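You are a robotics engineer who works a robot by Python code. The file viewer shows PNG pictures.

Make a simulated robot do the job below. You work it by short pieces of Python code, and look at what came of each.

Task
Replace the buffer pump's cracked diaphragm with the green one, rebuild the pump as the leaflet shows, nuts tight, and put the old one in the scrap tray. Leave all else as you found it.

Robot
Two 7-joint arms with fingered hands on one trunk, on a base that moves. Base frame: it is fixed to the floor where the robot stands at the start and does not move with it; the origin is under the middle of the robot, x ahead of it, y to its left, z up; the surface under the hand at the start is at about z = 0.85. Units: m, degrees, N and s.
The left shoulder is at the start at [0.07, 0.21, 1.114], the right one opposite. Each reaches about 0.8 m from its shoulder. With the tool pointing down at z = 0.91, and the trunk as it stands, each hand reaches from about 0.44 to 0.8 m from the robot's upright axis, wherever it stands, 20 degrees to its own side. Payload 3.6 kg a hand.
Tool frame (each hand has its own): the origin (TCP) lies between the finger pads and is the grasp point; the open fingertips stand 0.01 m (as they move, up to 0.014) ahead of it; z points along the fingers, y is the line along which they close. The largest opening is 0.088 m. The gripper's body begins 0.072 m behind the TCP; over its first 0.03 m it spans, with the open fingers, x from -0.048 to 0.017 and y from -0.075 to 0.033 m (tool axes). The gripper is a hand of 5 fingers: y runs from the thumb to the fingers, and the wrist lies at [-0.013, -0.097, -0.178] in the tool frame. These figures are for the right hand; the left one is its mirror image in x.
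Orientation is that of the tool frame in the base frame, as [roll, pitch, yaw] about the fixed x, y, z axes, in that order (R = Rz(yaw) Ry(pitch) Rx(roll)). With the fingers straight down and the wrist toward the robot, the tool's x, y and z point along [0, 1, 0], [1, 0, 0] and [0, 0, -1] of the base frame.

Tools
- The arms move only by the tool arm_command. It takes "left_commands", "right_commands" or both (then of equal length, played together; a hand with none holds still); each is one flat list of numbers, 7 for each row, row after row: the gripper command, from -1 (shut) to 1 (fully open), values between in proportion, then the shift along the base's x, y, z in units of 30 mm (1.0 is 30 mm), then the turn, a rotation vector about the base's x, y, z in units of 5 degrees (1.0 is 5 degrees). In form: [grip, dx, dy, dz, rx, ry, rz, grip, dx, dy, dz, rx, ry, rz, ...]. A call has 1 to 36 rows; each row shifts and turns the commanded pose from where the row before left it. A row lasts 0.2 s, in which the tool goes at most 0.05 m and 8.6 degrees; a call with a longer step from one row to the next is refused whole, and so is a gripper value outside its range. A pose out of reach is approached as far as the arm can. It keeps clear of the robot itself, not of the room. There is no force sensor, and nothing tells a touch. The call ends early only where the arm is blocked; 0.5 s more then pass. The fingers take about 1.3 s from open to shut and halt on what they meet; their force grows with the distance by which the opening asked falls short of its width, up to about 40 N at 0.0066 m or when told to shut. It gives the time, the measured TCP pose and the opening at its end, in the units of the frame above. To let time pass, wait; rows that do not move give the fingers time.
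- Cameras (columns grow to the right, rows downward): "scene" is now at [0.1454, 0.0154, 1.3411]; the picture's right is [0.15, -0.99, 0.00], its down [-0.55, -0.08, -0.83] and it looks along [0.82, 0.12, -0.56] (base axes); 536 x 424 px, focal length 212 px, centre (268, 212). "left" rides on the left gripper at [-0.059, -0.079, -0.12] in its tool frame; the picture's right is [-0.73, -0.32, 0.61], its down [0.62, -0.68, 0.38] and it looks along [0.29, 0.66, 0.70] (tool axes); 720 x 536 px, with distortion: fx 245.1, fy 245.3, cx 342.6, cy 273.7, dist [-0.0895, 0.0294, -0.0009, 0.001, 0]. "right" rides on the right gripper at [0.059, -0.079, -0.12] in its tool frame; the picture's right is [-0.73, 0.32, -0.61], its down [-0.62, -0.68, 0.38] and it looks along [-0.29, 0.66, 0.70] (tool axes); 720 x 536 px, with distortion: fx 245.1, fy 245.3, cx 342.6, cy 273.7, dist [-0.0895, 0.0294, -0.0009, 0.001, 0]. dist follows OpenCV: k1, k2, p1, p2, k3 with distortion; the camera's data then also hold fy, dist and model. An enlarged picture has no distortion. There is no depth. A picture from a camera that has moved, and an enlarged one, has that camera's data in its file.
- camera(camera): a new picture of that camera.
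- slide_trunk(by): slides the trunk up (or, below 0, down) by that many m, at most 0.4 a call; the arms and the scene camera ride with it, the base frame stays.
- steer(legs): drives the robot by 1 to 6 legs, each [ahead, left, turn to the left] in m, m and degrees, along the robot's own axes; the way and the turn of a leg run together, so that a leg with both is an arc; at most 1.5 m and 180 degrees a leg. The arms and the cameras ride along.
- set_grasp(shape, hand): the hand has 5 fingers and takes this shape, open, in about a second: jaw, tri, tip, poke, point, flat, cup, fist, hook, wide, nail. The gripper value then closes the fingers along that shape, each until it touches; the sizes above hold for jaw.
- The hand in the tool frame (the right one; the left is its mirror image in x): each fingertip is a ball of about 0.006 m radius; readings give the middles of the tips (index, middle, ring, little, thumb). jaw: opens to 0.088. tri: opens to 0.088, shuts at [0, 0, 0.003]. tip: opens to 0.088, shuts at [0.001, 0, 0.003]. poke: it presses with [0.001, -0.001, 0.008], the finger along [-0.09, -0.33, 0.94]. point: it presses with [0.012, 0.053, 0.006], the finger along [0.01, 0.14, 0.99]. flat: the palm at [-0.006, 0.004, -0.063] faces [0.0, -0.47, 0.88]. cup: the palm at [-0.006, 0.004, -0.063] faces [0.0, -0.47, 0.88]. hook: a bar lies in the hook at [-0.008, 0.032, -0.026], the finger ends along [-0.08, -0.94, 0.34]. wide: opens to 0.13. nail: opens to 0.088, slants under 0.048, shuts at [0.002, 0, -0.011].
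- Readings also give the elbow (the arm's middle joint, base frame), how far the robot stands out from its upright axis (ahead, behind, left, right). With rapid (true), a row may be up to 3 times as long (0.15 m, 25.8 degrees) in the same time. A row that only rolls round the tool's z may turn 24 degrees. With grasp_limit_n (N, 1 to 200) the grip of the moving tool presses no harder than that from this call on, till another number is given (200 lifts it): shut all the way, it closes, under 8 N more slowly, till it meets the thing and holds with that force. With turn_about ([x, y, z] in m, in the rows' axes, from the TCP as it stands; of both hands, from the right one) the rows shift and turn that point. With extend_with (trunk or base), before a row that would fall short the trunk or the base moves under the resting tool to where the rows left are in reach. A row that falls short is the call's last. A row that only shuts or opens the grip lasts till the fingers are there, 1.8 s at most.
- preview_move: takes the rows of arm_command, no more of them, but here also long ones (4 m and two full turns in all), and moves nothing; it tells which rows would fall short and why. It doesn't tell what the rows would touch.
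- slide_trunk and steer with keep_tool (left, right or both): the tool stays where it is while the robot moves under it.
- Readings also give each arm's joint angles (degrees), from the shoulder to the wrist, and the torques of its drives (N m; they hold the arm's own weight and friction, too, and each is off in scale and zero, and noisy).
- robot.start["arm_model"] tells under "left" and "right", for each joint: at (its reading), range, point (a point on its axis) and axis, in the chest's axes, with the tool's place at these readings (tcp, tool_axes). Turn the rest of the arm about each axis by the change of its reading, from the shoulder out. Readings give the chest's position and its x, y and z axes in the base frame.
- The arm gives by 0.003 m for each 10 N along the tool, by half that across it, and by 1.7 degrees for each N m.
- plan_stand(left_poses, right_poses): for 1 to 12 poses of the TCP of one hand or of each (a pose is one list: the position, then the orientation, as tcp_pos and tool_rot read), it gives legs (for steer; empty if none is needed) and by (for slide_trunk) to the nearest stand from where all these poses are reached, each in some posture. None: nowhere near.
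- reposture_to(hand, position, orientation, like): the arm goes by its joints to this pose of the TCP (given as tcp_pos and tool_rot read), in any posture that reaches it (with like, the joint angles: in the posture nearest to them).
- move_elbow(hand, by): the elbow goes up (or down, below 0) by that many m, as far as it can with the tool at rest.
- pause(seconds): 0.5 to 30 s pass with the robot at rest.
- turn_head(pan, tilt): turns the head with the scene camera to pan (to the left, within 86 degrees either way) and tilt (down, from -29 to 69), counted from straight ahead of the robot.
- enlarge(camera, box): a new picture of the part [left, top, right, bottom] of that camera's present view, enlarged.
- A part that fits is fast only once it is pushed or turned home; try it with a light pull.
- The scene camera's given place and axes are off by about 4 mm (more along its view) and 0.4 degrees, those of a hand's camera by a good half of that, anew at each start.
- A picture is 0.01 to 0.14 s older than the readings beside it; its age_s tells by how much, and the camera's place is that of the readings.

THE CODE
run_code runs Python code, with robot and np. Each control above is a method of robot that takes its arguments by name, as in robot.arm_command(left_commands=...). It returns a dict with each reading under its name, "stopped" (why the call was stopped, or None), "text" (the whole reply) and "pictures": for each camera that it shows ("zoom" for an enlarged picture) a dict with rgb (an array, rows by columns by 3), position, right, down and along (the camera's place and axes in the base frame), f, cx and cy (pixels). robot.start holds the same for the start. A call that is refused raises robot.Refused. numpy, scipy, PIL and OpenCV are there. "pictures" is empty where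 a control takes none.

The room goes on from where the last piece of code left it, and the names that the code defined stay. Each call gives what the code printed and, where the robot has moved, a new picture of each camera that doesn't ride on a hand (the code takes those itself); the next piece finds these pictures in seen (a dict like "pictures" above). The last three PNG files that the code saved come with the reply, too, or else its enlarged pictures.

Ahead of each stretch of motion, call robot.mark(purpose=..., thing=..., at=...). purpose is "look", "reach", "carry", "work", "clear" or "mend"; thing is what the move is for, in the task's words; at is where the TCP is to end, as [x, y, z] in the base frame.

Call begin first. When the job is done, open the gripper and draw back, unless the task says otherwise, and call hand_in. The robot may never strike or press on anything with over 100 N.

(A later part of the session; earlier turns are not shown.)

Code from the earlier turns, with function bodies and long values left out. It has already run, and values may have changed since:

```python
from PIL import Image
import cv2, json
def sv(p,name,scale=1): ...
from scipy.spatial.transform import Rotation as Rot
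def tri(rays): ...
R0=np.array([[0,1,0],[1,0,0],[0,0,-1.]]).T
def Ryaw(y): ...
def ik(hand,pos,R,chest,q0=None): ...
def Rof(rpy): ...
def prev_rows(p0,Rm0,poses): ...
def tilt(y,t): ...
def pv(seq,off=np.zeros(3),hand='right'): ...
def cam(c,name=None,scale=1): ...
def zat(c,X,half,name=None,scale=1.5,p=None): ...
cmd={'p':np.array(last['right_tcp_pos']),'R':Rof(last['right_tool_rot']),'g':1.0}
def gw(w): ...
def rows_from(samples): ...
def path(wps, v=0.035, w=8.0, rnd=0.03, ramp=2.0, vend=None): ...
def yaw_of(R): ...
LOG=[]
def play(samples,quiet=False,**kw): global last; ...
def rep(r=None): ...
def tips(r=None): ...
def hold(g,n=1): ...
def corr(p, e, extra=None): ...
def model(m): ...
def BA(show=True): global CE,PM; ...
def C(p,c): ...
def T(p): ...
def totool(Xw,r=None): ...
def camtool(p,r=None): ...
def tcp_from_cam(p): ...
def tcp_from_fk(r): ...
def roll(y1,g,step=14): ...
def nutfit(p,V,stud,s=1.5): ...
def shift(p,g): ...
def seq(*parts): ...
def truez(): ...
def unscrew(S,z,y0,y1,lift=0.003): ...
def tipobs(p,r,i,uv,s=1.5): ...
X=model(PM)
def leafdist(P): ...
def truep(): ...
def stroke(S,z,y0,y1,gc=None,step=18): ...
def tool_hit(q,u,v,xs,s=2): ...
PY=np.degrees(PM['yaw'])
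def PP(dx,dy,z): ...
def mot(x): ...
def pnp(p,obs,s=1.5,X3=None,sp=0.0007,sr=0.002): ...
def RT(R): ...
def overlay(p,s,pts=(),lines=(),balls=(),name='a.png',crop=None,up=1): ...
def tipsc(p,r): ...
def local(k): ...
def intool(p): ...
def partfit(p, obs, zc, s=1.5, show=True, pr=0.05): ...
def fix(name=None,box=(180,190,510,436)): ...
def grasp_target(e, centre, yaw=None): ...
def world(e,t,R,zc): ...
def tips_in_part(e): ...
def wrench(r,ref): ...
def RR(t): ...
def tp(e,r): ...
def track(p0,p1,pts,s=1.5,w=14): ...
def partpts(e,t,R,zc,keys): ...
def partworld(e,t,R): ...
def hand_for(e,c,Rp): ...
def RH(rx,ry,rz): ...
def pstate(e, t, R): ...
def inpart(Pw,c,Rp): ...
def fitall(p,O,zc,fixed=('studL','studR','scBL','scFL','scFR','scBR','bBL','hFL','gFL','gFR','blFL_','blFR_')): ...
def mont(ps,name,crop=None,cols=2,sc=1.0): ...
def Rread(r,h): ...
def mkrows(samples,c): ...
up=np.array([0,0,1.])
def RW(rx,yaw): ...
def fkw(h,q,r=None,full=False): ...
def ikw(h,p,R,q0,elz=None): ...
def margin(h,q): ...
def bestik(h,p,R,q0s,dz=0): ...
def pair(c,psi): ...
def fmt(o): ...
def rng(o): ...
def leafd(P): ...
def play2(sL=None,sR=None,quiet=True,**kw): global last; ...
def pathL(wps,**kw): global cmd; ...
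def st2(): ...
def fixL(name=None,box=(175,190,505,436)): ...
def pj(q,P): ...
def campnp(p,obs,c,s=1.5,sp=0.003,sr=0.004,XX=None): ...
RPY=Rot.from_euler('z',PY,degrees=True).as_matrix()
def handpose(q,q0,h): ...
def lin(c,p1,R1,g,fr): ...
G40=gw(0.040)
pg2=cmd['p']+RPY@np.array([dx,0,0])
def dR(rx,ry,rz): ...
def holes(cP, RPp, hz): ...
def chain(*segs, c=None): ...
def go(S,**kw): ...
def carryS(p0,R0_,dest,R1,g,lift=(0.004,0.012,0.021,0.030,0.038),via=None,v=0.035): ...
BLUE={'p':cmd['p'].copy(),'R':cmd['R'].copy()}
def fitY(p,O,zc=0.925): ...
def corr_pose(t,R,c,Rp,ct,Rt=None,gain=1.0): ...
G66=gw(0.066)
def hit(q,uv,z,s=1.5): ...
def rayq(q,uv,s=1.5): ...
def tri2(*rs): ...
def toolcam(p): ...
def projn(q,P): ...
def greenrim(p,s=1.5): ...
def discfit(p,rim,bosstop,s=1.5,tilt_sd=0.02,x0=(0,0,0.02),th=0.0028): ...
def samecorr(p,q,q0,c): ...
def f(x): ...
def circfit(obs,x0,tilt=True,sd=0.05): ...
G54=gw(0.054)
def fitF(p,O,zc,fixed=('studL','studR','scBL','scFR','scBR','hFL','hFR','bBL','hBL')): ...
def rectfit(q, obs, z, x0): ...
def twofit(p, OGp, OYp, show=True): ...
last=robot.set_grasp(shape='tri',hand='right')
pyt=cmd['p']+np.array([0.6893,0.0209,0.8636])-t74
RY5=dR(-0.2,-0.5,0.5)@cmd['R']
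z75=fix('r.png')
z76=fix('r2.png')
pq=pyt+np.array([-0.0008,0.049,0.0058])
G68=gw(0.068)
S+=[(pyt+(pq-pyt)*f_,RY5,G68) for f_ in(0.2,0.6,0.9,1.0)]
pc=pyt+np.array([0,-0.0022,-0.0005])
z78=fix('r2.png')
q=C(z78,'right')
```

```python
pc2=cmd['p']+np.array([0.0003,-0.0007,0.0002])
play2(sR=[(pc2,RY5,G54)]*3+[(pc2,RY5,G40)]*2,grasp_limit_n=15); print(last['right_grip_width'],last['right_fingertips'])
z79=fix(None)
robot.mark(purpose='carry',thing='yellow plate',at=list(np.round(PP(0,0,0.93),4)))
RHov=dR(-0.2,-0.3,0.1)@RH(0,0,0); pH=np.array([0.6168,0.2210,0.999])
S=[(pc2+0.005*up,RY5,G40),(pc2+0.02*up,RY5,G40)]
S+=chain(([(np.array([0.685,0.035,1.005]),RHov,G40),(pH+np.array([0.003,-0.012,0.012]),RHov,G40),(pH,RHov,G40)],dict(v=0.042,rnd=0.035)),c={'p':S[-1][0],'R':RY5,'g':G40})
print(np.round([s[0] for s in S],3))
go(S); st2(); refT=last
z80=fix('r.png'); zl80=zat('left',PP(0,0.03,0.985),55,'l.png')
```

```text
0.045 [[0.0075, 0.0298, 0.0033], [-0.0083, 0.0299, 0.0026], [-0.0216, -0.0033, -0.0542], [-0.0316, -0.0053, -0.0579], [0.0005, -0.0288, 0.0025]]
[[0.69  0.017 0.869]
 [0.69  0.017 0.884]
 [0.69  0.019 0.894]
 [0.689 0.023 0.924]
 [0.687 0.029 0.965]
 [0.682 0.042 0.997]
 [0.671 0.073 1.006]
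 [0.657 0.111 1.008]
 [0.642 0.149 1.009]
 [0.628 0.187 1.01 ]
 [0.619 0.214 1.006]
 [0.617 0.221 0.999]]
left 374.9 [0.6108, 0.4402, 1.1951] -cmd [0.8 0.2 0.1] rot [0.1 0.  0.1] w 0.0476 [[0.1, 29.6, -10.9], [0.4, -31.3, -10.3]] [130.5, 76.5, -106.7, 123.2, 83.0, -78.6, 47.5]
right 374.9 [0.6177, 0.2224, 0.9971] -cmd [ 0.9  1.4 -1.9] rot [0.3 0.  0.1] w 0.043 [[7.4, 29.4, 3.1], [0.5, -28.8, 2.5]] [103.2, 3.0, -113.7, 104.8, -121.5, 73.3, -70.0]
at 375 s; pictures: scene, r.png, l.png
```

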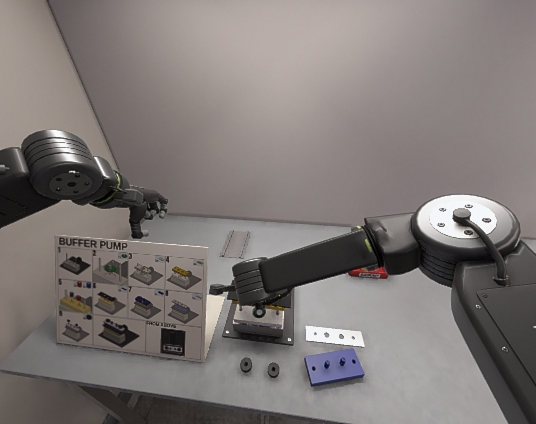

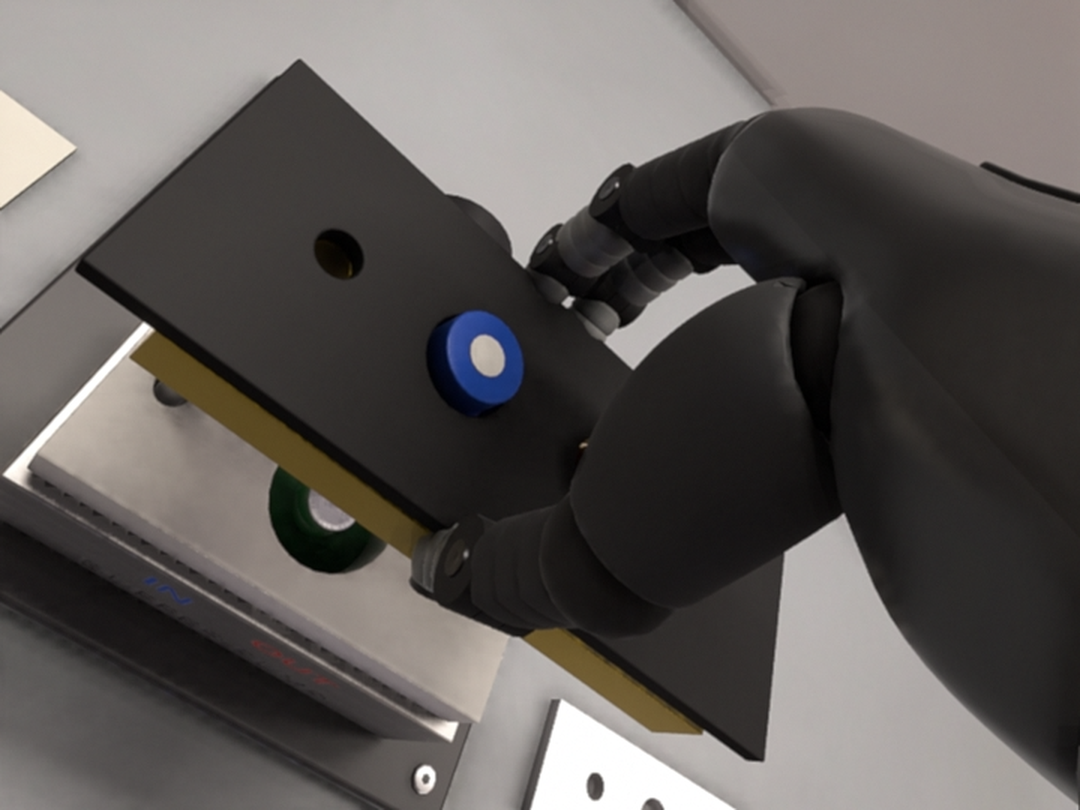

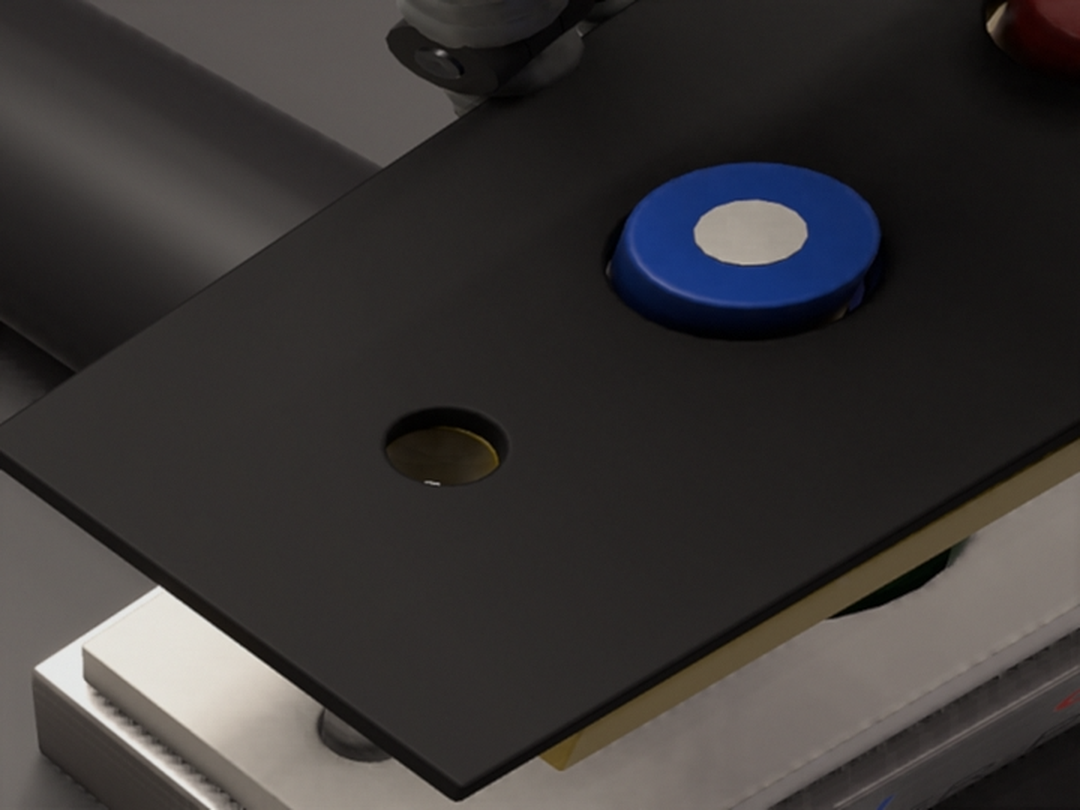

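```python
x80=twofit(z80,{'FL':(81,259),'BL':(300,59),'FR':(764,758),'hL':(339,254)},{'bFL':(129,356),'bFR':(652,732),'vL':(488,355)})
def yworld(x,t,R):
    Rh=R@R0.T; c=t+Rh@x[:3]; Rp=Rh@Rot.from_rotvec(x[3:6]).as_matrix()
    print('yellow',inpart(c,PP(0,0,0),RPY)[0],np.round(np.degrees(Rot.from_matrix(RPY.T@Rp).as_rotvec()),2))
    for s_ in(1,-1):
        yb=inpart(c+Rp@np.array([0,s_*0.0518,0]),PP(0,s_*0.0518,0),RPY)[0]
        gh=inpart(c+Rp@np.array([x[6]-s_*x[8]*0.0518,s_*0.0518+x[7],0.0156]),PP(0,s_*0.0518,0),RPY)[0]
        print(' L' if s_>0 else ' R','yellow hole',yb,'gasket hole',gh)
    return c,Rp
q_,t_,R_=pnp(z80,{'hFL':(3,474),'hFR':(452,741),'scFR':(425,778)})
cP,RPp=yworld(x80,t_,R_)
ql,_=campnp(zl80,{'hBL':(33,670)},'left',sp=0.002,sr=0.002)
for nm,uv,L in(('hole',(447,446),(0,51.8)),('FL',(461,788),(-28.6,79.1))):
    for zz_ in(cP[2]+0.0187,cP[2]+0.0177): print(nm,round(zz_,4),inpart(hit(ql,uv,zz_),PP(0,0,0),RPY)[0][:2]-np.array(L))
print(inpart(tri2(rayq(ql,(447,446)),rayq(q_,(339,254)))[0],PP(0,0.0518,0),RPY),tri2(rayq(ql,(447,446)),rayq(q_,(339,254)))[1])
print(inpart(tri2(rayq(ql,(461,788)),rayq(q_,(81,259)))[0],PP(-0.0286,0.0791,0),RPY))
```

```text
yellow bottom in hand [ -0.2  -3.1 -14.6] deg [ 3.5  1.3 -0.6] gasket dx,dy,yaw [0.6 0.1] 0.78 rms 0.81
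 gasket holes off L [-0.1  0.1] R [1.3 0.1]
[[29.2, 11.5, 11.5], [29.5, -2.4, 12.8], [-4.2, -13.3, 69.7], [-6.4, -23.0, 76.1], [-28.9, 4.1, 11.2]]
pnp rms px 0.6 corr [ 0.1504  1.1372  0.1888  1.4165 -0.5269  1.0139] tcp [0.6164 0.2209 0.9972] -cmd [-0.4408 -0.1341 -1.7751] rot [ 0.2188 -0.0932  0.1312]
yellow [ -0.6  -3.1 982.6] [ 3.48  0.92 -0.34]
 L yellow hole [ -0.2  -3.2 985.8] gasket hole [  -0.    -4.  1001.4]
 R yellow hole [ -0.9  -3.  979.5] gasket hole [  0.7  -3.9 995. ]
left corr mm [1.  0.8 0.1] deg [ 0.02 -0.03  0.01] res {'hBL': [-0.0, -0.0]}
hole 1.0013 [ 2.3 -5.6]
hole 1.0003 [ 2.5 -5.9]
FL 1.0013 [ 2.5 -5.5]
FL 1.0003 [ 2.6 -5.7]
[[   1.9   -5.  1002.1]] [0.35, 0.35]
[[   1.4   -4.3 1004.2]]
at 375 s; pictures: none, as the robot has not moved
```

```python
robot.mark(purpose='carry',thing='yellow valve plate with valves and gasket',at=[0.616,0.224,0.985])
Rp_=dR(0.7,0,0)@RPp
ct=np.array([cP[0]-0.0002,cP[1]+0.0033,0.9822])
p1,R1=corr_pose(t_,R_,cP,Rp_,ct)
print(p1-cmd['p'],np.degrees(Rot.from_matrix(R1@cmd['R'].T).as_rotvec()))
S=lin(cmd,p1,R1,G40,[0.4,0.85,1.0])+[(p1-d*up,R1,G40) for d in(0.002,0.006,0.010,0.013)]
go(S)
z81=fix('r.png'); zl81=zat('left',PP(0,0.0,0.97),55,'l.png'); st2()
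```

```text
[-0.0005  0.0043 -0.0007] [-4.16   -1.0143  0.3376]
left 376.7 [0.6107, 0.4406, 1.1951] -cmd [0.7 0.6 0.1] rot [-0.   0.   0.1] w 0.0476 [[0.1, 29.6, -10.9], [0.4, -31.3, -10.3]] [130.7, 76.4, -106.5, 122.9, 83.4, -78.9, 47.4]
right 376.7 [0.6162, 0.2262, 0.9819] -cmd [-0.1  0.9 -3.4] rot [ 0.4  0.  -0.1] w 0.043 [[7.4, 29.4, 3.1], [-1.2, -28.5, 2.7]] [103.4, -1.4, -115.8, 102.0, -120.4, 75.0, -70.2]
at 377 s; pictures: scene, r.png, l.png
```

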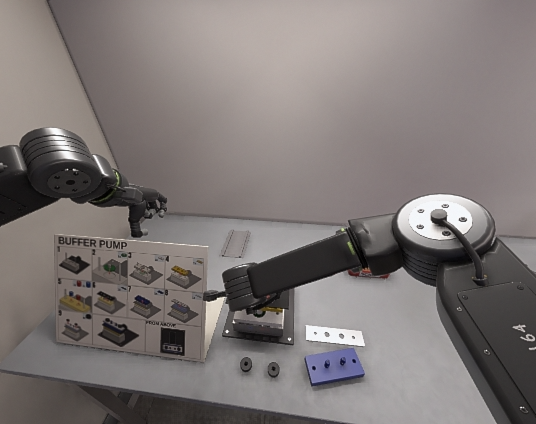

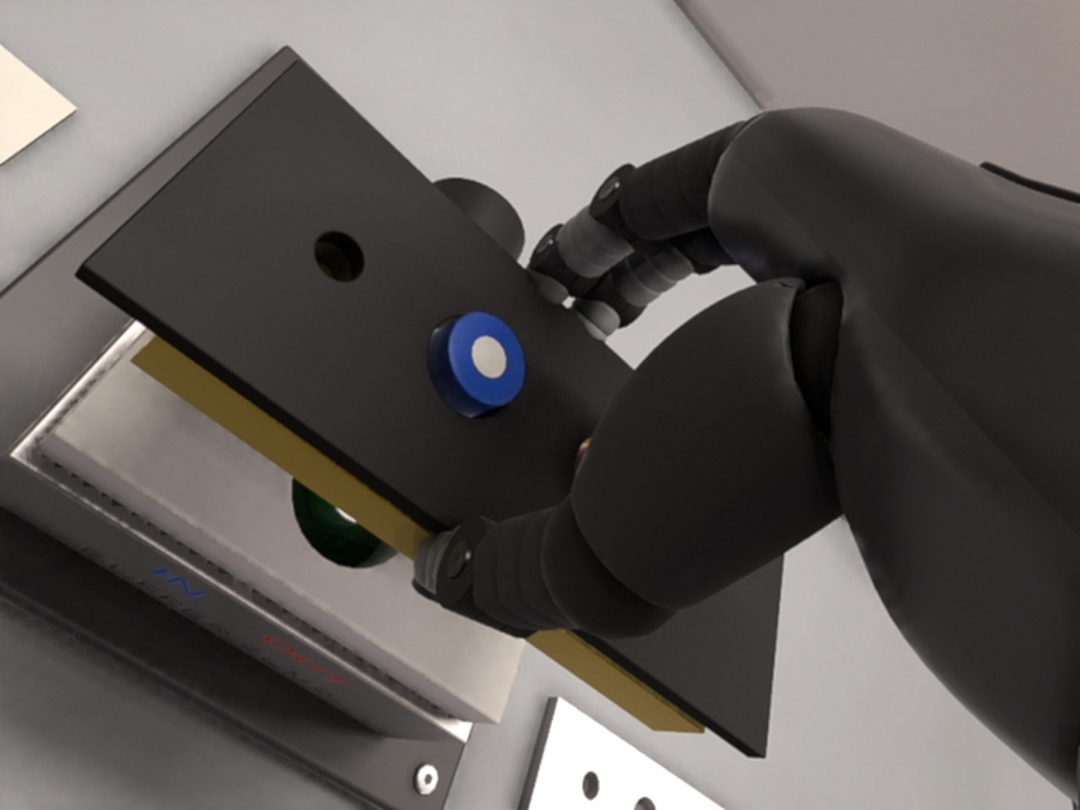

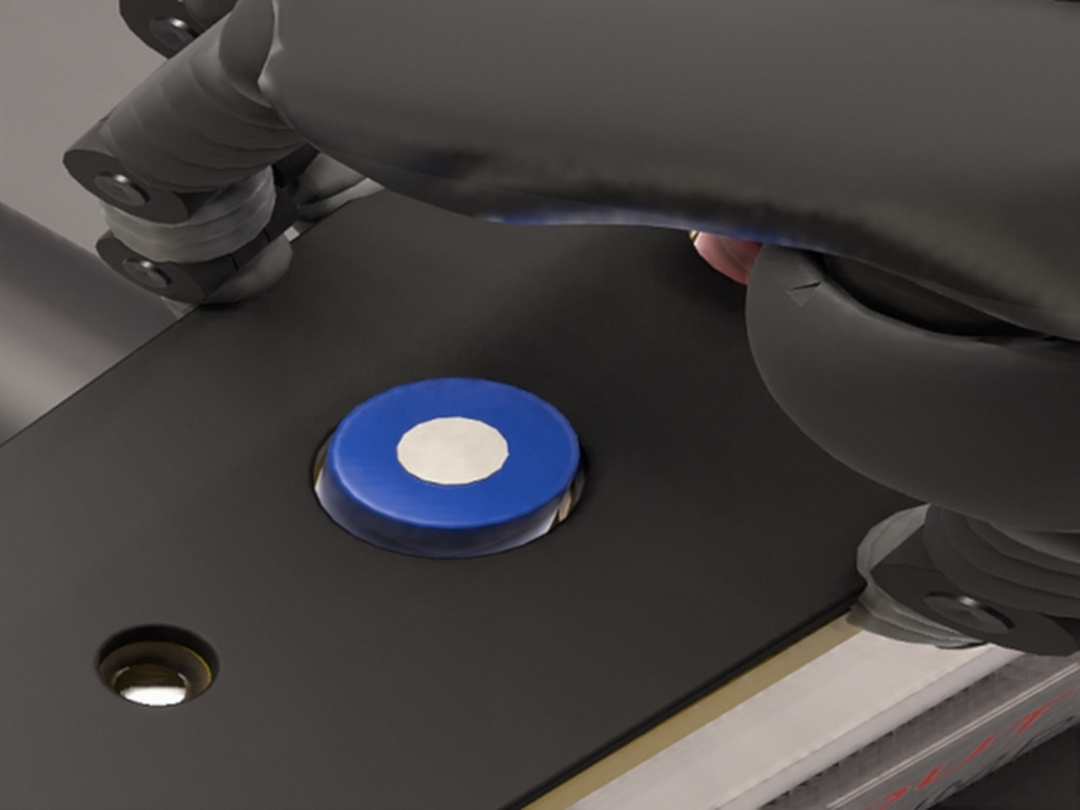

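```python
x81=twofit(z81,{'FL':(80,266),'BL':(288,46),'FR':(765,756),'hL':(339,257)},{'bFL':(132,360),'bFR':(656,728),'vL':(489,357)})
q_,t_,R_=pnp(z81,{'scFR':(427,777),'hFL':(11,455)})
cP,RPp=yworld(x81,t_,R_)
print(x80[:3]*1000,np.degrees(x80[3:6]))
print(np.round(wrench(last,refT),2))
a=np.asarray(z81['rgb']); sv(z80,'z80.png',1.5)
```

```text
yellow bottom in hand [ -2.   -2.2 -11.6] deg [7.3 5.9 1.9] gasket dx,dy,yaw [-1.7  0.9] 1.07 rms 1.64
 gasket holes off L [-2.7  0.9] R [-0.7  0.9]
[[30.7, 9.8, 10.5], [29.2, -5.6, 12.2], [-8.3, -9.7, 67.3], [-11.4, -18.8, 74.0], [-27.2, 2.9, 5.9]]
pnp rms px 1.0 corr [-1.3802 -0.1976  0.2297 -1.3012  1.4659  0.2996] tcp [0.6153 0.2262 0.9835] -cmd [-0.9884  0.8365 -1.7997] rot [ 0.3204  0.0032 -0.2522]
yellow [ -3.1   2.3 972. ] [3.22 4.75 1.94]
 L yellow hole [ -4.7   2.2 975. ] gasket hole [ -6.1   2.1 990.8]
 R yellow hole [ -1.5   2.4 969. ] gasket hole [ -0.9   2.4 984.7]
[ -0.1921  -3.14   -14.5908] [ 3.4663  1.3068 -0.5858]
[ 0.5  -0.35 -0.75  0.01  0.01  0.01]
at 377 s; pictures: z80.png
```

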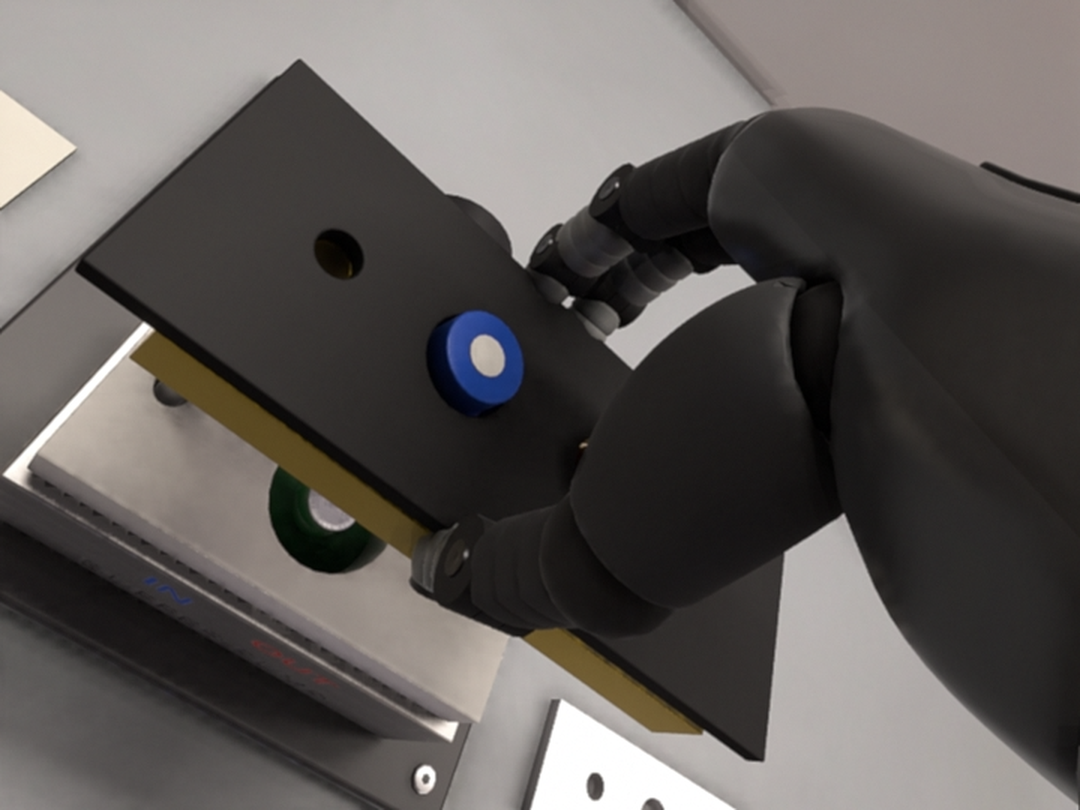

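```python
x81=twofit(z81,{'FL':(80,266),'BL':(299,62),'FR':(765,756),'hL':(339,257)},{'bFL':(132,360),'bFR':(656,728),'vL':(489,357)})
cP,RPp=yworld(x81,t_,R_)
Image.fromarray(np.hstack([cv2.resize(np.asarray(z['rgb'])[400:530,340:540],None,fx=3,fy=3,interpolation=cv2.INTER_CUBIC) for z in(z80,z81)])).save('c.png')
```

```text
yellow bottom in hand [  0.5  -3.7 -14.8] deg [ 3.1  0.6 -0.2] gasket dx,dy,yaw [0.3 0.3] 0.64 rms 1.01
 gasket holes off L [-0.3  0.3] R [0.9 0.3]
[[28.8, 11.8, 11.4], [27.9, -3.7, 12.0], [-4.1, -13.1, 69.9], [-6.2, -22.8, 76.2], [-29.1, 3.1, 11.7]]
yellow [ -0.6   0.6 969. ] [-0.98 -0.65  0.05]
 L yellow hole [ -0.6   0.6 968.1] gasket hole [ -1.1   1.1 983.7]
 R yellow hole [ -0.6   0.6 969.9] gasket hole [  0.2   1.1 985.5]
at 377 s; pictures: c.png
```

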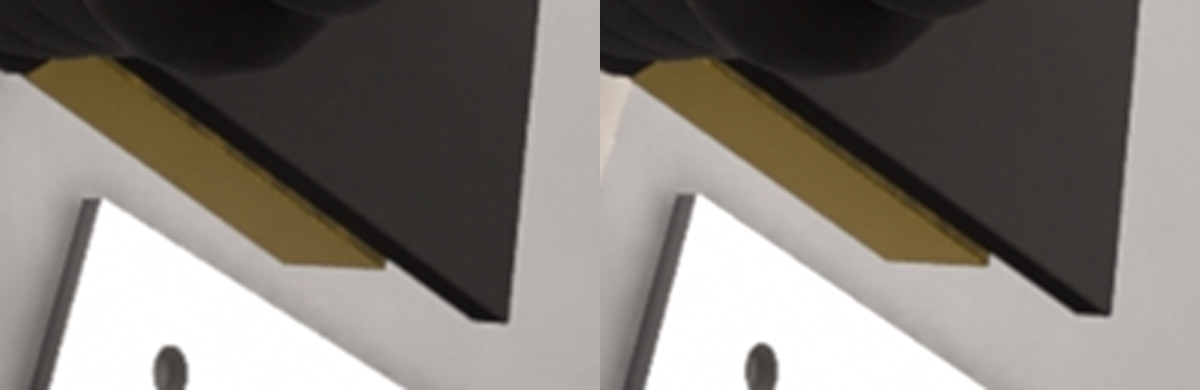

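```python
robot.mark(purpose='carry',thing='yellow valve plate with valves and gasket',at=[0.616,0.225,0.966])
p0=cmd['p'].copy(); R1=dR(0.6,0.3,0)@cmd['R']
S=lin(cmd,p0+np.array([0,-0.0006,-0.017]),R1,G40,[0.15,0.36,0.58,0.82,1.0])
go(S)
z82=fix('r.png'); zl82=zat('left',PP(0,0.0,0.96),60,'l.png'); st2(); print(np.round(wrench(last,refT),2))
```

```text
left 378.1 [0.6107, 0.4405, 1.1951] -cmd [0.7 0.5 0.1] rot [-0.   0.   0.1] w 0.0476 [[0.1, 29.6, -10.9], [0.4, -31.3, -10.3]] [130.7, 76.4, -106.6, 122.9, 83.3, -78.9, 47.4]
right 378.1 [0.6165, 0.225, 0.9659] -cmd [ 0.2  0.3 -2.4] rot [ 0.3 -0.2  0.4] w 0.043 [[7.4, 29.4, 3.1], [0.1, -29.0, 1.9]] [101.5, -1.5, -117.3, 101.4, -122.6, 73.6, -69.3]
[ 0.75 -0.7  -0.73  0.04  0.01  0.02]
at 378 s; pictures: scene, r.png, l.png
```

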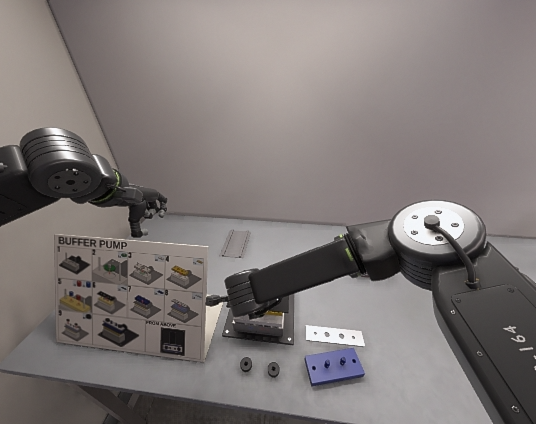

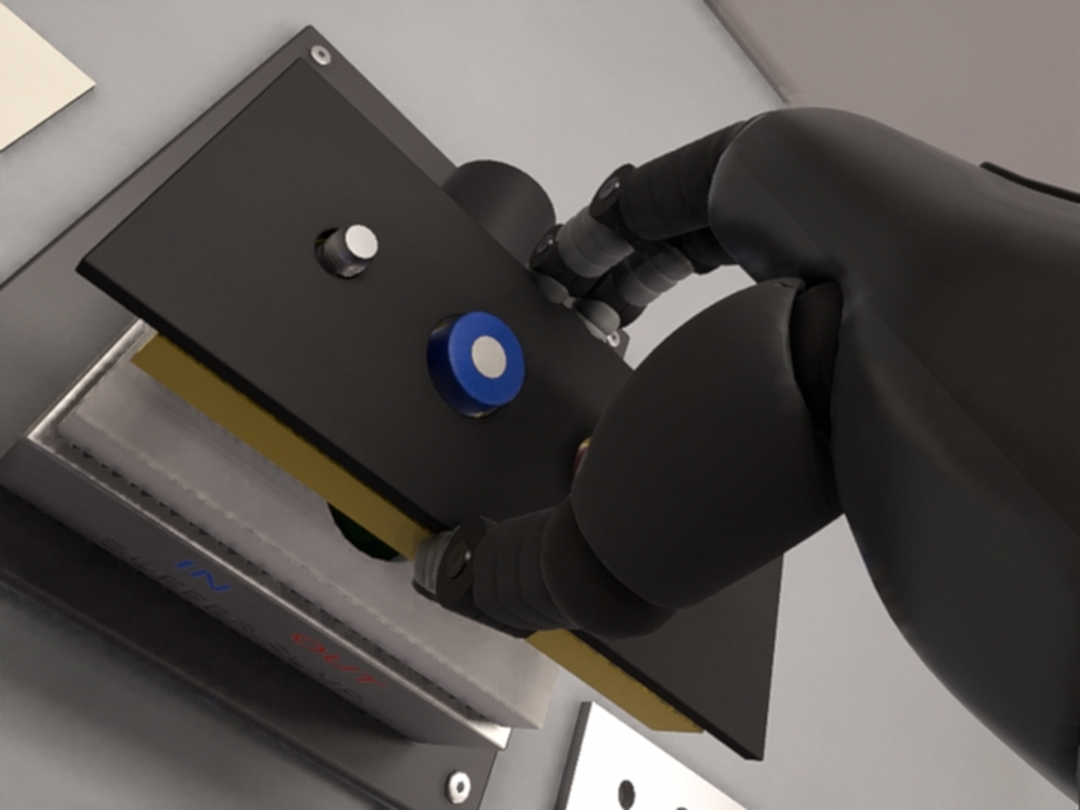

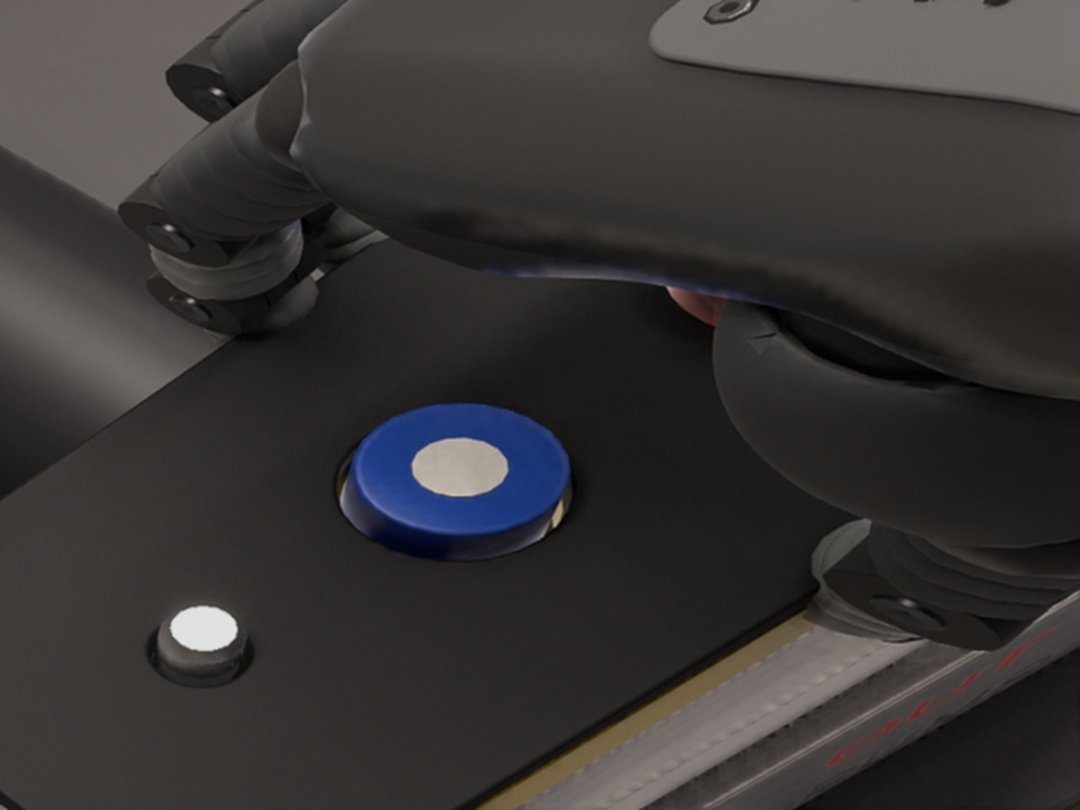

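```python
robot.mark(purpose='carry',thing='yellow valve plate with valves and gasket',at=[0.616,0.225,0.931])
p0=cmd['p'].copy(); R1=cmd['R'].copy()
S=[(p0-d*up,R1,G40) for d in(0.004,0.012,0.021,0.029,0.0335,0.0358)]
go(S)
z83=fix('r.png'); zl83=zat('left',PP(0,0.0,0.93),75,'l.png'); st2(); print(np.round(wrench(last,refT),2))
```

```text
left 379.8 [0.6106, 0.4406, 1.1952] -cmd [0.6 0.6 0.2] rot [-0.   0.   0.1] w 0.0476 [[0.1, 29.6, -10.9], [0.4, -31.3, -10.3]] [131.5, 76.4, -107.7, 123.1, 83.2, -78.5, 47.5]
right 379.8 [0.6164, 0.2248, 0.9307] -cmd [ 0.1  0.1 -1.8] rot [-0.  -0.2  0.2] w 0.0436 [[6.9, 29.4, 3.1], [-0.5, -28.6, 2.8]] [93.7, -1.2, -117.0, 98.9, -129.4, 75.5, -69.8]
[-2.33 -0.86 -2.37  0.   -0.11  0.01]
at 380 s; pictures: scene, r.png, l.png
```

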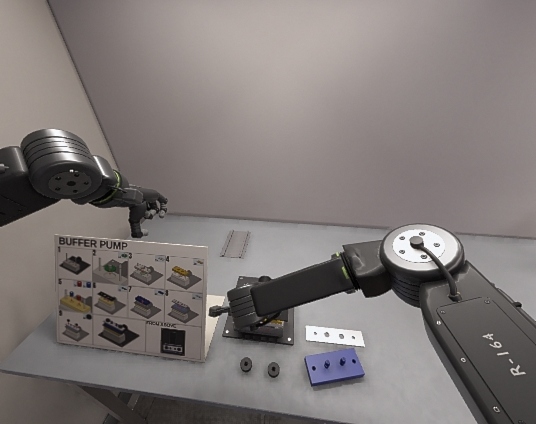

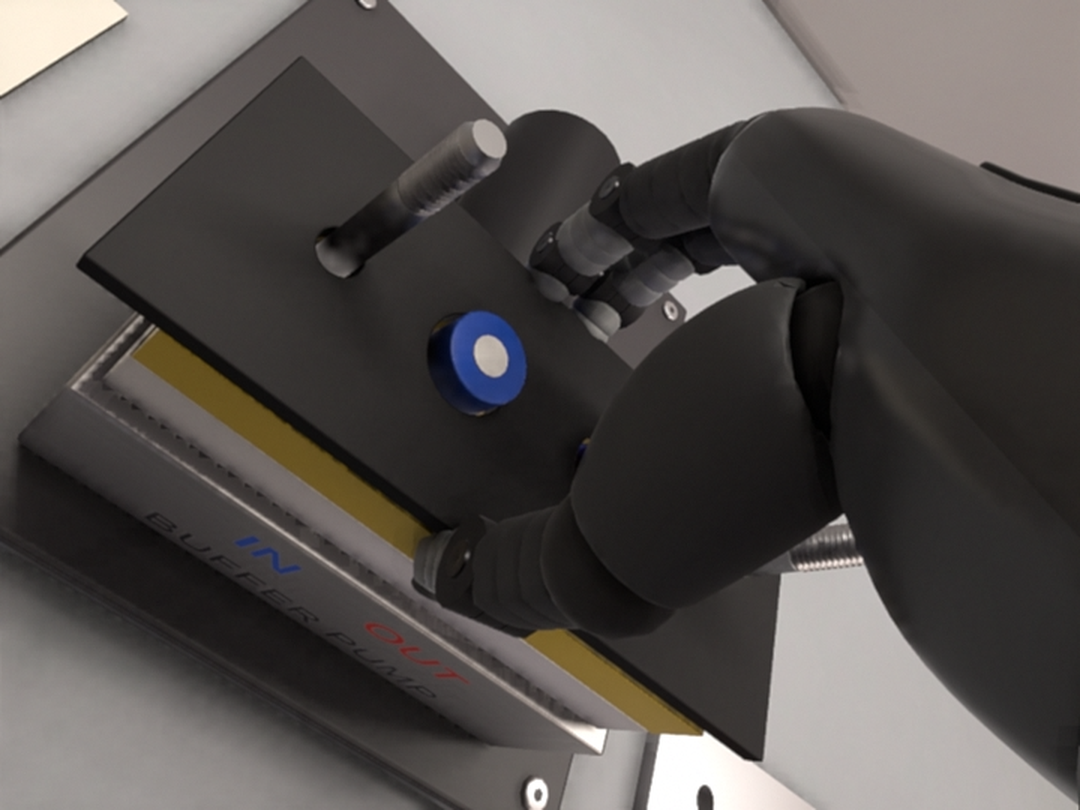

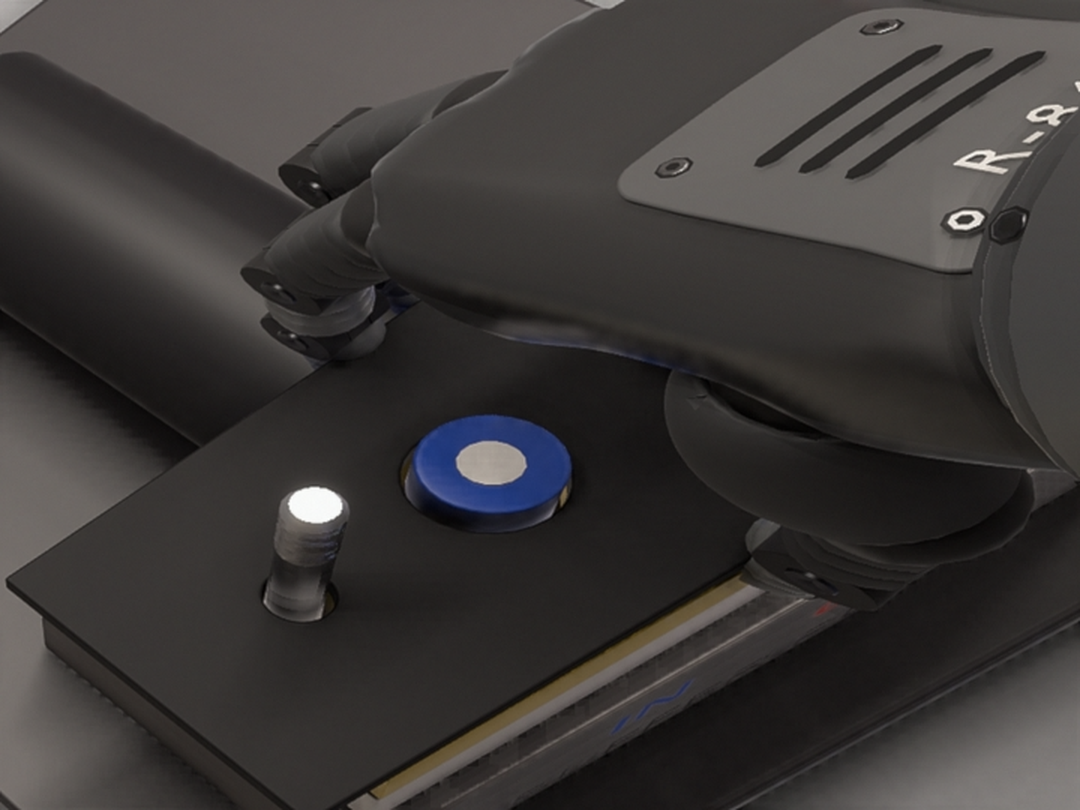

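```python
sc=seen['scene']
zs84=zat('scene',np.array([0.55,0.02,0.87]),48,'s.png',scale=1.5)
print(np.asarray(zs84['rgb']).shape, CE.keys())
print(last['text'])
```

```text
(424, 536, 3) dict_keys(['right', 'scene', 'left'])
time: 379.8
left_tcp_pos: [0.6106, 0.4406, 1.1952]
left_tool_rot: [-180.0, 0.0, 90.1]
left_grip_width: 0.0476
left_shape: nail
left_fingertips: [[0.0001, 0.0296, -0.0109], [0.0071, -0.0027, -0.0397], [0.0216, -0.0059, -0.0471], [0.0312, -0.007, -0.0522], [0.0004, -0.0313, -0.0103]]
left_joint angles: [131.5, 76.4, -107.7, 123.1, 83.2, -78.5, 47.5]
left_joint torques: [7.54, -6.83, 5.71, -2.95, -0.52, 0.0, 0.03]
left_elbow: [0.3022, 0.6401, 1.2944]
right_tcp_pos: [0.6164, 0.2248, 0.9307]
right_tool_rot: [178.9, 3.8, 91.9]
right_grip_width: 0.0436
right_shape: tri
right_fingertips: [[0.0069, 0.0294, 0.0031], [-0.0083, 0.0304, 0.0037], [-0.0206, -0.003, -0.0543], [-0.0306, -0.0051, -0.0601], [-0.0005, -0.0286, 0.0028]]
right_joint angles: [93.7, -1.2, -117.0, 98.9, -129.4, 75.5, -69.8]
right_joint torques: [12.15, 0.07, 4.18, 0.04, -0.23, 0.13, -0.05]
right_elbow: [0.5254, -0.0405, 1.2413]
right joints allow a turn about the tool's z of: [40.0, -60.0]
trunk travel left (down, up): [-0.771, 0.169]
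robot x, y, heading: [0.1523, 0.1399, -0.4]
stands out: [0.523, 0.267, 0.573, 0.271]
chest position: [0.1522, 0.1404, 1.2358]
chest axes: [[1.0, -0.0061, -0.0026], [0.0061, 1.0, -0.0017], [0.0026, 0.0017, 1.0]]
head pan, tilt: [8.5, 33.7]
at 380 s; pictures: s.png
```

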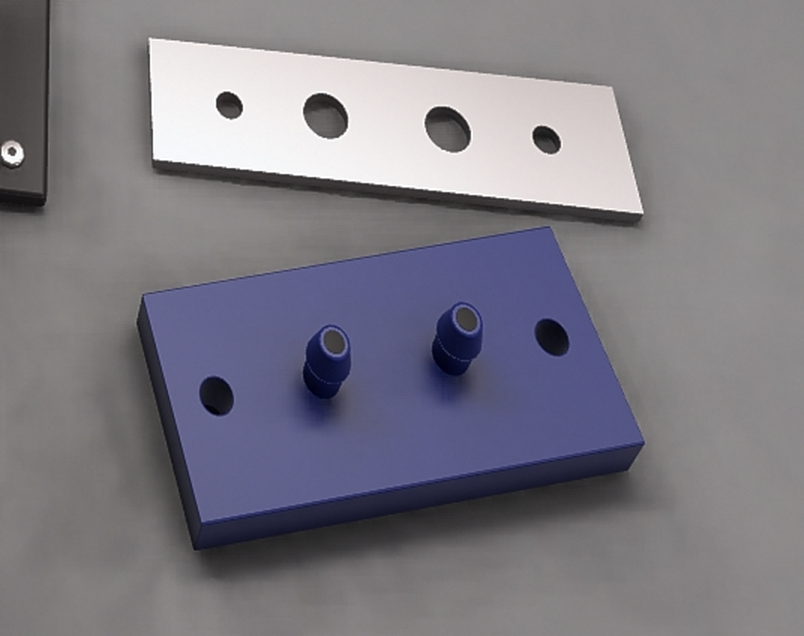

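```python
q=C(zs84,'scene')
print('screw FR by scene', hit(q,(12,153),0.8615), X['scFR'])
d0=np.array(X['scFR'])-hit(q,(12,153),0.8615)
zb=0.852+0.0202
xb,rb=rectfit(q,[((0.0283,0.0654,0),(143,294)),((0.0283,-0.0654,0),(550,227)),((-0.0283,-0.0654,0),(644,442)),((-0.0283,0.0654,0),(203,522)),((0,0.0518,0),(216,396)),((0,-0.0518,0),(552,337))],zb,[0.53,0.02,15])
xs,rs=rectfit(q,[((0.0199,0.0775,0),(149,39)),((0.0199,-0.0775,0),(612,87)),((-0.0199,-0.0775,0),(643,213)),((-0.0199,0.0775,0),(153,160)),((0,0.0518,0),(229,105)),((0,-0.0518,0),(546,139))],0.852+0.0057,[0.61,0.01,0])
print('blue',xb,rb,'steel',xs,rs,'d0',d0)
print(pg2 if 'pg2' in globals() else None)
print(np.degrees(Rot.from_matrix(BLUE['R']@R0.T).as_euler('xyz')))
```

```text
screw FR by scene [0.5804 0.1324 0.8615] [0.5808 0.1326 0.8615]
blue [ 0.5313  0.0209 16.1382] 0.8129072745448332 steel [0.6089 0.0095 1.8813] 0.5265987986134945 d0 [ 0.0004  0.0001 -0.    ]
[0.6171 0.2272 0.952 ]
[ 4.745  -0.126  18.9094]
at 380 s; pictures: none, as the robot has not moved
```

```python
for r in LOG:
    if r.get('right_shape')=='jaw' and 0.03<r['right_grip_width']<0.075 and 255<r['time']<300:
        print(r['time'],r['right_tcp_pos'],r['right_tool_rot'],r['right_grip_width'],np.round(np.array(r['right_fingertips'])*1000,1).tolist(),r['right_joint angles'])
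print([ (j['at'],j['range']) for j in robot.start['arm_model']['right']['joints']] if 'joints' in robot.start['arm_model']['right'] else robot.start['arm_model']['right'])
```

```text
262.7 [0.6184, 0.2285, 0.9496] [-180.0, -4.9, 92.2] 0.0719 [[5.0, 42.0, 4.5], [-9.1, 40.1, 3.1], [-22.8, 40.2, 0.1], [-35.4, 45.1, -15.2], [0.1, -41.5, 2.4]] [95.3, 4.5, -114.9, 103.6, -130.8, 69.6, -66.7]
264.4 [0.6167, 0.2263, 0.9502] [-179.9, -5.0, 92.5] 0.0437 [[4.9, 30.1, 3.2], [-9.7, 30.2, 3.6], [-23.6, 29.8, 0.5], [-35.0, 30.0, -9.5], [0.0, -29.0, 1.7]] [95.4, 4.4, -114.9, 103.7, -130.8, 69.7, -66.7]
265.2 [0.6154, 0.2275, 0.955] [-180.0, -5.0, 92.9] 0.0432 [[4.9, 30.1, 3.2], [-9.7, 30.2, 3.6], [-23.6, 29.8, 0.5], [-35.1, 29.9, -10.7], [1.4, -28.7, 1.7]] [96.0, 5.0, -114.6, 104.5, -130.4, 69.5, -67.3]
266.3 [0.616, 0.2277, 0.9727] [-179.8, -4.9, 94.0] 0.0434 [[4.9, 30.1, 3.2], [-9.7, 30.2, 3.6], [-23.6, 29.8, 0.5], [-35.1, 29.9, -10.7], [0.3, -29.1, 2.8]] [98.0, 5.7, -113.2, 105.5, -128.2, 69.5, -69.3]
270.6 [0.5298, 0.0241, 0.8698] [179.9, -4.7, 109.0] 0.0442 [[4.9, 30.1, 3.2], [-8.6, 29.0, 4.4], [-22.5, 29.9, -0.2], [-34.9, 25.7, -9.4], [-0.3, -30.4, 2.6]] [62.8, 54.6, -103.9, 131.7, -163.9, 59.4, -98.9]
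275.1 [0.6155, 0.2279, 0.9271] [-180.0, -5.0, 93.5] 0.0701 [[5.1, 40.1, 2.7], [-8.8, 40.2, 4.2], [-23.6, 40.3, 0.2], [-35.0, 41.0, -12.4], [-0.5, -39.9, 3.2]] [92.4, 4.2, -116.9, 102.5, -134.6, 68.1, -65.9]
276.5 [0.6169, 0.2268, 0.9268] [179.9, -5.0, 93.9] 0.0457 [[4.9, 29.8, 3.5], [-9.4, 28.7, 3.1], [-23.2, 28.9, 0.4], [-33.9, 27.9, -11.6], [0.5, -30.4, 2.4]] [92.4, 4.2, -117.0, 102.1, -134.6, 67.5, -66.6]
277.4 [0.618, 0.2275, 0.9351] [179.9, -5.0, 93.9] 0.0435 [[4.3, 29.1, 3.1], [-10.8, 29.3, 3.8], [-23.2, 28.9, 0.4], [-36.3, 24.5, -9.9], [0.4, -29.6, 3.2]] [93.3, 4.4, -116.3, 102.7, -133.5, 67.9, -67.1]
278.7 [0.6174, 0.2271, 0.9495] [178.8, -0.8, 93.5] 0.0433 [[4.8, 29.1, 2.9], [-8.5, 29.1, 4.0], [-23.2, 28.9, 0.4], [-36.0, 26.0, -10.2], [-0.3, -29.8, 1.5]] [95.9, 2.1, -115.7, 102.5, -130.1, 72.3, -68.8]
283.2 [0.6172, 0.2233, 0.9267] [179.2, -0.7, 93.5] 0.0445 [[4.9, 30.1, 2.5], [-8.8, 29.9, 4.1], [-22.9, 28.4, -0.1], [-35.7, 27.0, -11.1], [1.4, -29.8, 2.3]] [93.4, 2.0, -117.7, 101.2, -132.5, 70.7, -68.1]
284.3 [0.6165, 0.2227, 0.9442] [179.9, -0.5, 94.1] 0.0438 [[4.9, 29.1, 3.0], [-9.3, 28.8, 2.8], [-22.9, 28.4, -0.1], [-35.8, 25.0, -10.9], [1.4, -29.8, 2.3]] [95.4, 2.7, -116.2, 102.3, -129.9, 71.0, -70.0]
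285.4 [0.6175, 0.2258, 0.9809] [178.7, -0.1, 94.1] 0.0435 [[4.9, 29.1, 3.0], [-9.3, 28.8, 2.8], [-22.9, 28.4, -0.1], [-35.1, 24.1, -11.1], [1.4, -29.8, 2.3]] [99.5, 3.3, -113.3, 104.6, -126.4, 73.6, -71.3]
288.8 [0.6903, 0.0252, 0.8639] [178.7, 3.2, 94.0] 0.0435 [[4.9, 29.1, 3.0], [-9.3, 28.8, 2.8], [-22.9, 28.4, -0.1], [-35.1, 24.1, -11.1], [1.4, -29.8, 2.3]] [91.0, 28.7, -127.9, 101.3, -146.2, 53.0, -80.2]
293.5 [0.616, 0.2252, 0.9145] [178.4, -3.1, 94.0] 0.0667 [[4.4, 39.5, 3.0], [-8.8, 38.3, 2.3], [-24.2, 39.3, -0.9], [-36.1, 36.6, -10.7], [-0.1, -38.4, 2.7]] [92.7, 2.4, -119.3, 101.7, -135.9, 68.4, -64.7]
295.2 [0.6176, 0.2244, 0.9147] [178.5, -5.8, 93.9] 0.054 [[4.8, 33.1, 3.4], [-9.2, 33.0, 2.9], [-22.8, 32.4, 0.6], [-35.7, 29.3, -9.1], [0.5, -32.2, 2.2]] [92.2, 4.0, -119.0, 102.4, -137.4, 66.5, -63.7]
296.4 [0.6178, 0.2245, 0.9288] [179.6, -5.5, 93.9] 0.0536 [[4.8, 33.1, 3.4], [-9.2, 33.0, 2.9], [-22.8, 32.4, 0.6], [-35.7, 29.3, -9.1], [0.5, -32.2, 2.2]] [94.0, 4.6, -117.6, 103.5, -134.3, 66.9, -65.3]
297.8 [0.6161, 0.2246, 0.981] [179.6, -5.6, 93.9] 0.0536 [[4.8, 33.1, 3.4], [-9.2, 33.0, 2.9], [-22.8, 32.4, 0.6], [-35.7, 29.3, -9.1], [0.9, -32.8, 3.3]] [100.8, 6.4, -113.8, 107.0, -126.9, 68.4, -68.2]
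{'at': [137.64, 26.03, -99.94, 118.83, -84.12, 80.84, -88.48], 'range': [[-66.0, 170.0], [-23.0, 147.0], [-147.0, 147.0], [2.0, 144.0], [-164.0, 164.0], [-81.0, 81.0], [-172.0, 172.0]], 'point': [[0.0678, -0.1436, 0.0001], [0.0678, -0.2115, 0.0], [0.1234, -0.252, 0.0612], [0.2653, -0.3206, 0.2099], [0.2935, -0.2274, 0.2166], [0.3085, -0.0319, 0.1887], [0.3417, -0.0318, 0.1449]], 'axis': [[0.0, -1.0, -0.0011], [0.7403, 0.0008, -0.6723], [0.6041, -0.4395, 0.6647], [-0.6782, 0.1544, 0.7184], [0.0753, 0.9871, -0.1411], [-0.7966, -0.0256, -0.604], [0.6041, 0.0013, -0.7969]], 'slides': [False, False, False, False, False, False, False], 'tcp': [0.4058, -0.019, 0.0112], 'tool_axes': [[0.0, 1.0, 0.0016], [1.0, 0.0, 0.0029], [0.0029, 0.0016, -1.0]]}
at 380 s; pictures: none, as the robot has not moved
```

```python
BC=np.array([0.5317,0.0210]); BY=16.1
Rz=Rot.from_euler('z',BY,degrees=True).as_matrix()
pB=np.r_[BC,0.867]+Rz@np.array([-0.0003,0.0055,0]); RBl=RH(4.6,0,BY+1.9-PY)
p0=cmd['p'].copy(); R0_=cmd['R'].copy()
hovB=pB+0.058*up
Sclr=[(p0,R0_,G66)]+chain(([(p0+0.072*up,R0_,G66),(np.array([0.57,0.10,1.003]),RH(2,0,9),G68),(hovB,RBl,gw(0.08))],dict(v=0.035,rnd=0.035)),c={'p':p0,'R':R0_,'g':G66})
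print(len(Sclr),pB)
for s in Sclr: print(np.round(s[0],4),round(s[2],2))
full=Sclr+[(pB+0.03*up,RBl,1),(pB+0.01*up,RBl,1),(pB,RBl,1)]
print(robot.preview_move(right_commands=mkrows(full,cmd))['text'])
```

```text
13 [0.5299 0.0262 0.867 ]
[0.6163 0.2247 0.9325] 0.5
[0.6163 0.2247 0.9405] 0.5
[0.6163 0.2247 0.9645] 0.5
[0.6145 0.2199 0.9912] 0.5
[0.6077 0.2015 1.0033] 0.51
[0.5969 0.1724 1.0039] 0.52
[0.5857 0.1424 1.0035] 0.53
[0.5746 0.1134 1.0009] 0.54
[0.5634 0.0885 0.989 ] 0.59
[0.5523 0.0674 0.9685] 0.67
[0.5411 0.0468 0.9468] 0.74
[0.5327 0.0313 0.9304] 0.8
[0.5299 0.0262 0.925 ] 0.82
every row is in reach
right fingertips at the last pose, as now bent (base frame): [[0.556, 0.043, 0.862], [0.56, 0.029, 0.861], [0.535, 0.001, 0.918], [0.536, -0.009, 0.922], [0.502, 0.018, 0.862]]
at 380 s; pictures: scene
```

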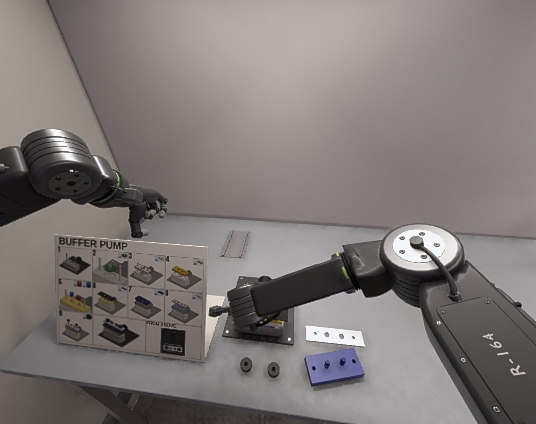

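```python
robot.mark(purpose='clear',thing='yellow valve plate with valves and gasket',at=[0.6145,0.22,0.991])
go(Sclr[:1])
robot.mark(purpose='reach',thing='blue pump head',at=[float(v) for v in np.round(pB,3)])
go(Sclr[1:])
last=robot.set_grasp(shape='jaw',hand='right'); LOG.append(last); cmd['g']=1.0
z85=fix('r.png'); zl85=zat('left',PP(0,0.0,0.93),75,'l.png'); zs85=zat('scene',PP(0,0,0.92),48,'s.png'); st2()
```

```text
left 385.9 [0.6107, 0.4391, 1.1944] -cmd [ 0.7 -0.9 -0.6] rot [0.1 0.  0.1] w 0.0476 [[0.1, 29.6, -10.9], [0.4, -31.3, -10.3]] [132.6, 76.3, -108.8, 122.7, 83.6, -78.3, 47.2]
right 385.9 [0.5288, 0.0256, 0.923] -cmd [-1.1 -0.6 -2. ] rot [-0.1 -0.  -0.2] w 0.0822 [[4.5, 46.0, 3.8], [-0.4, -50.0, 0.6]] [91.7, 50.4, -125.3, 138.7, -157.2, 59.7, -84.5]
at 386 s; pictures: scene, r.png, l.png, s.png
```

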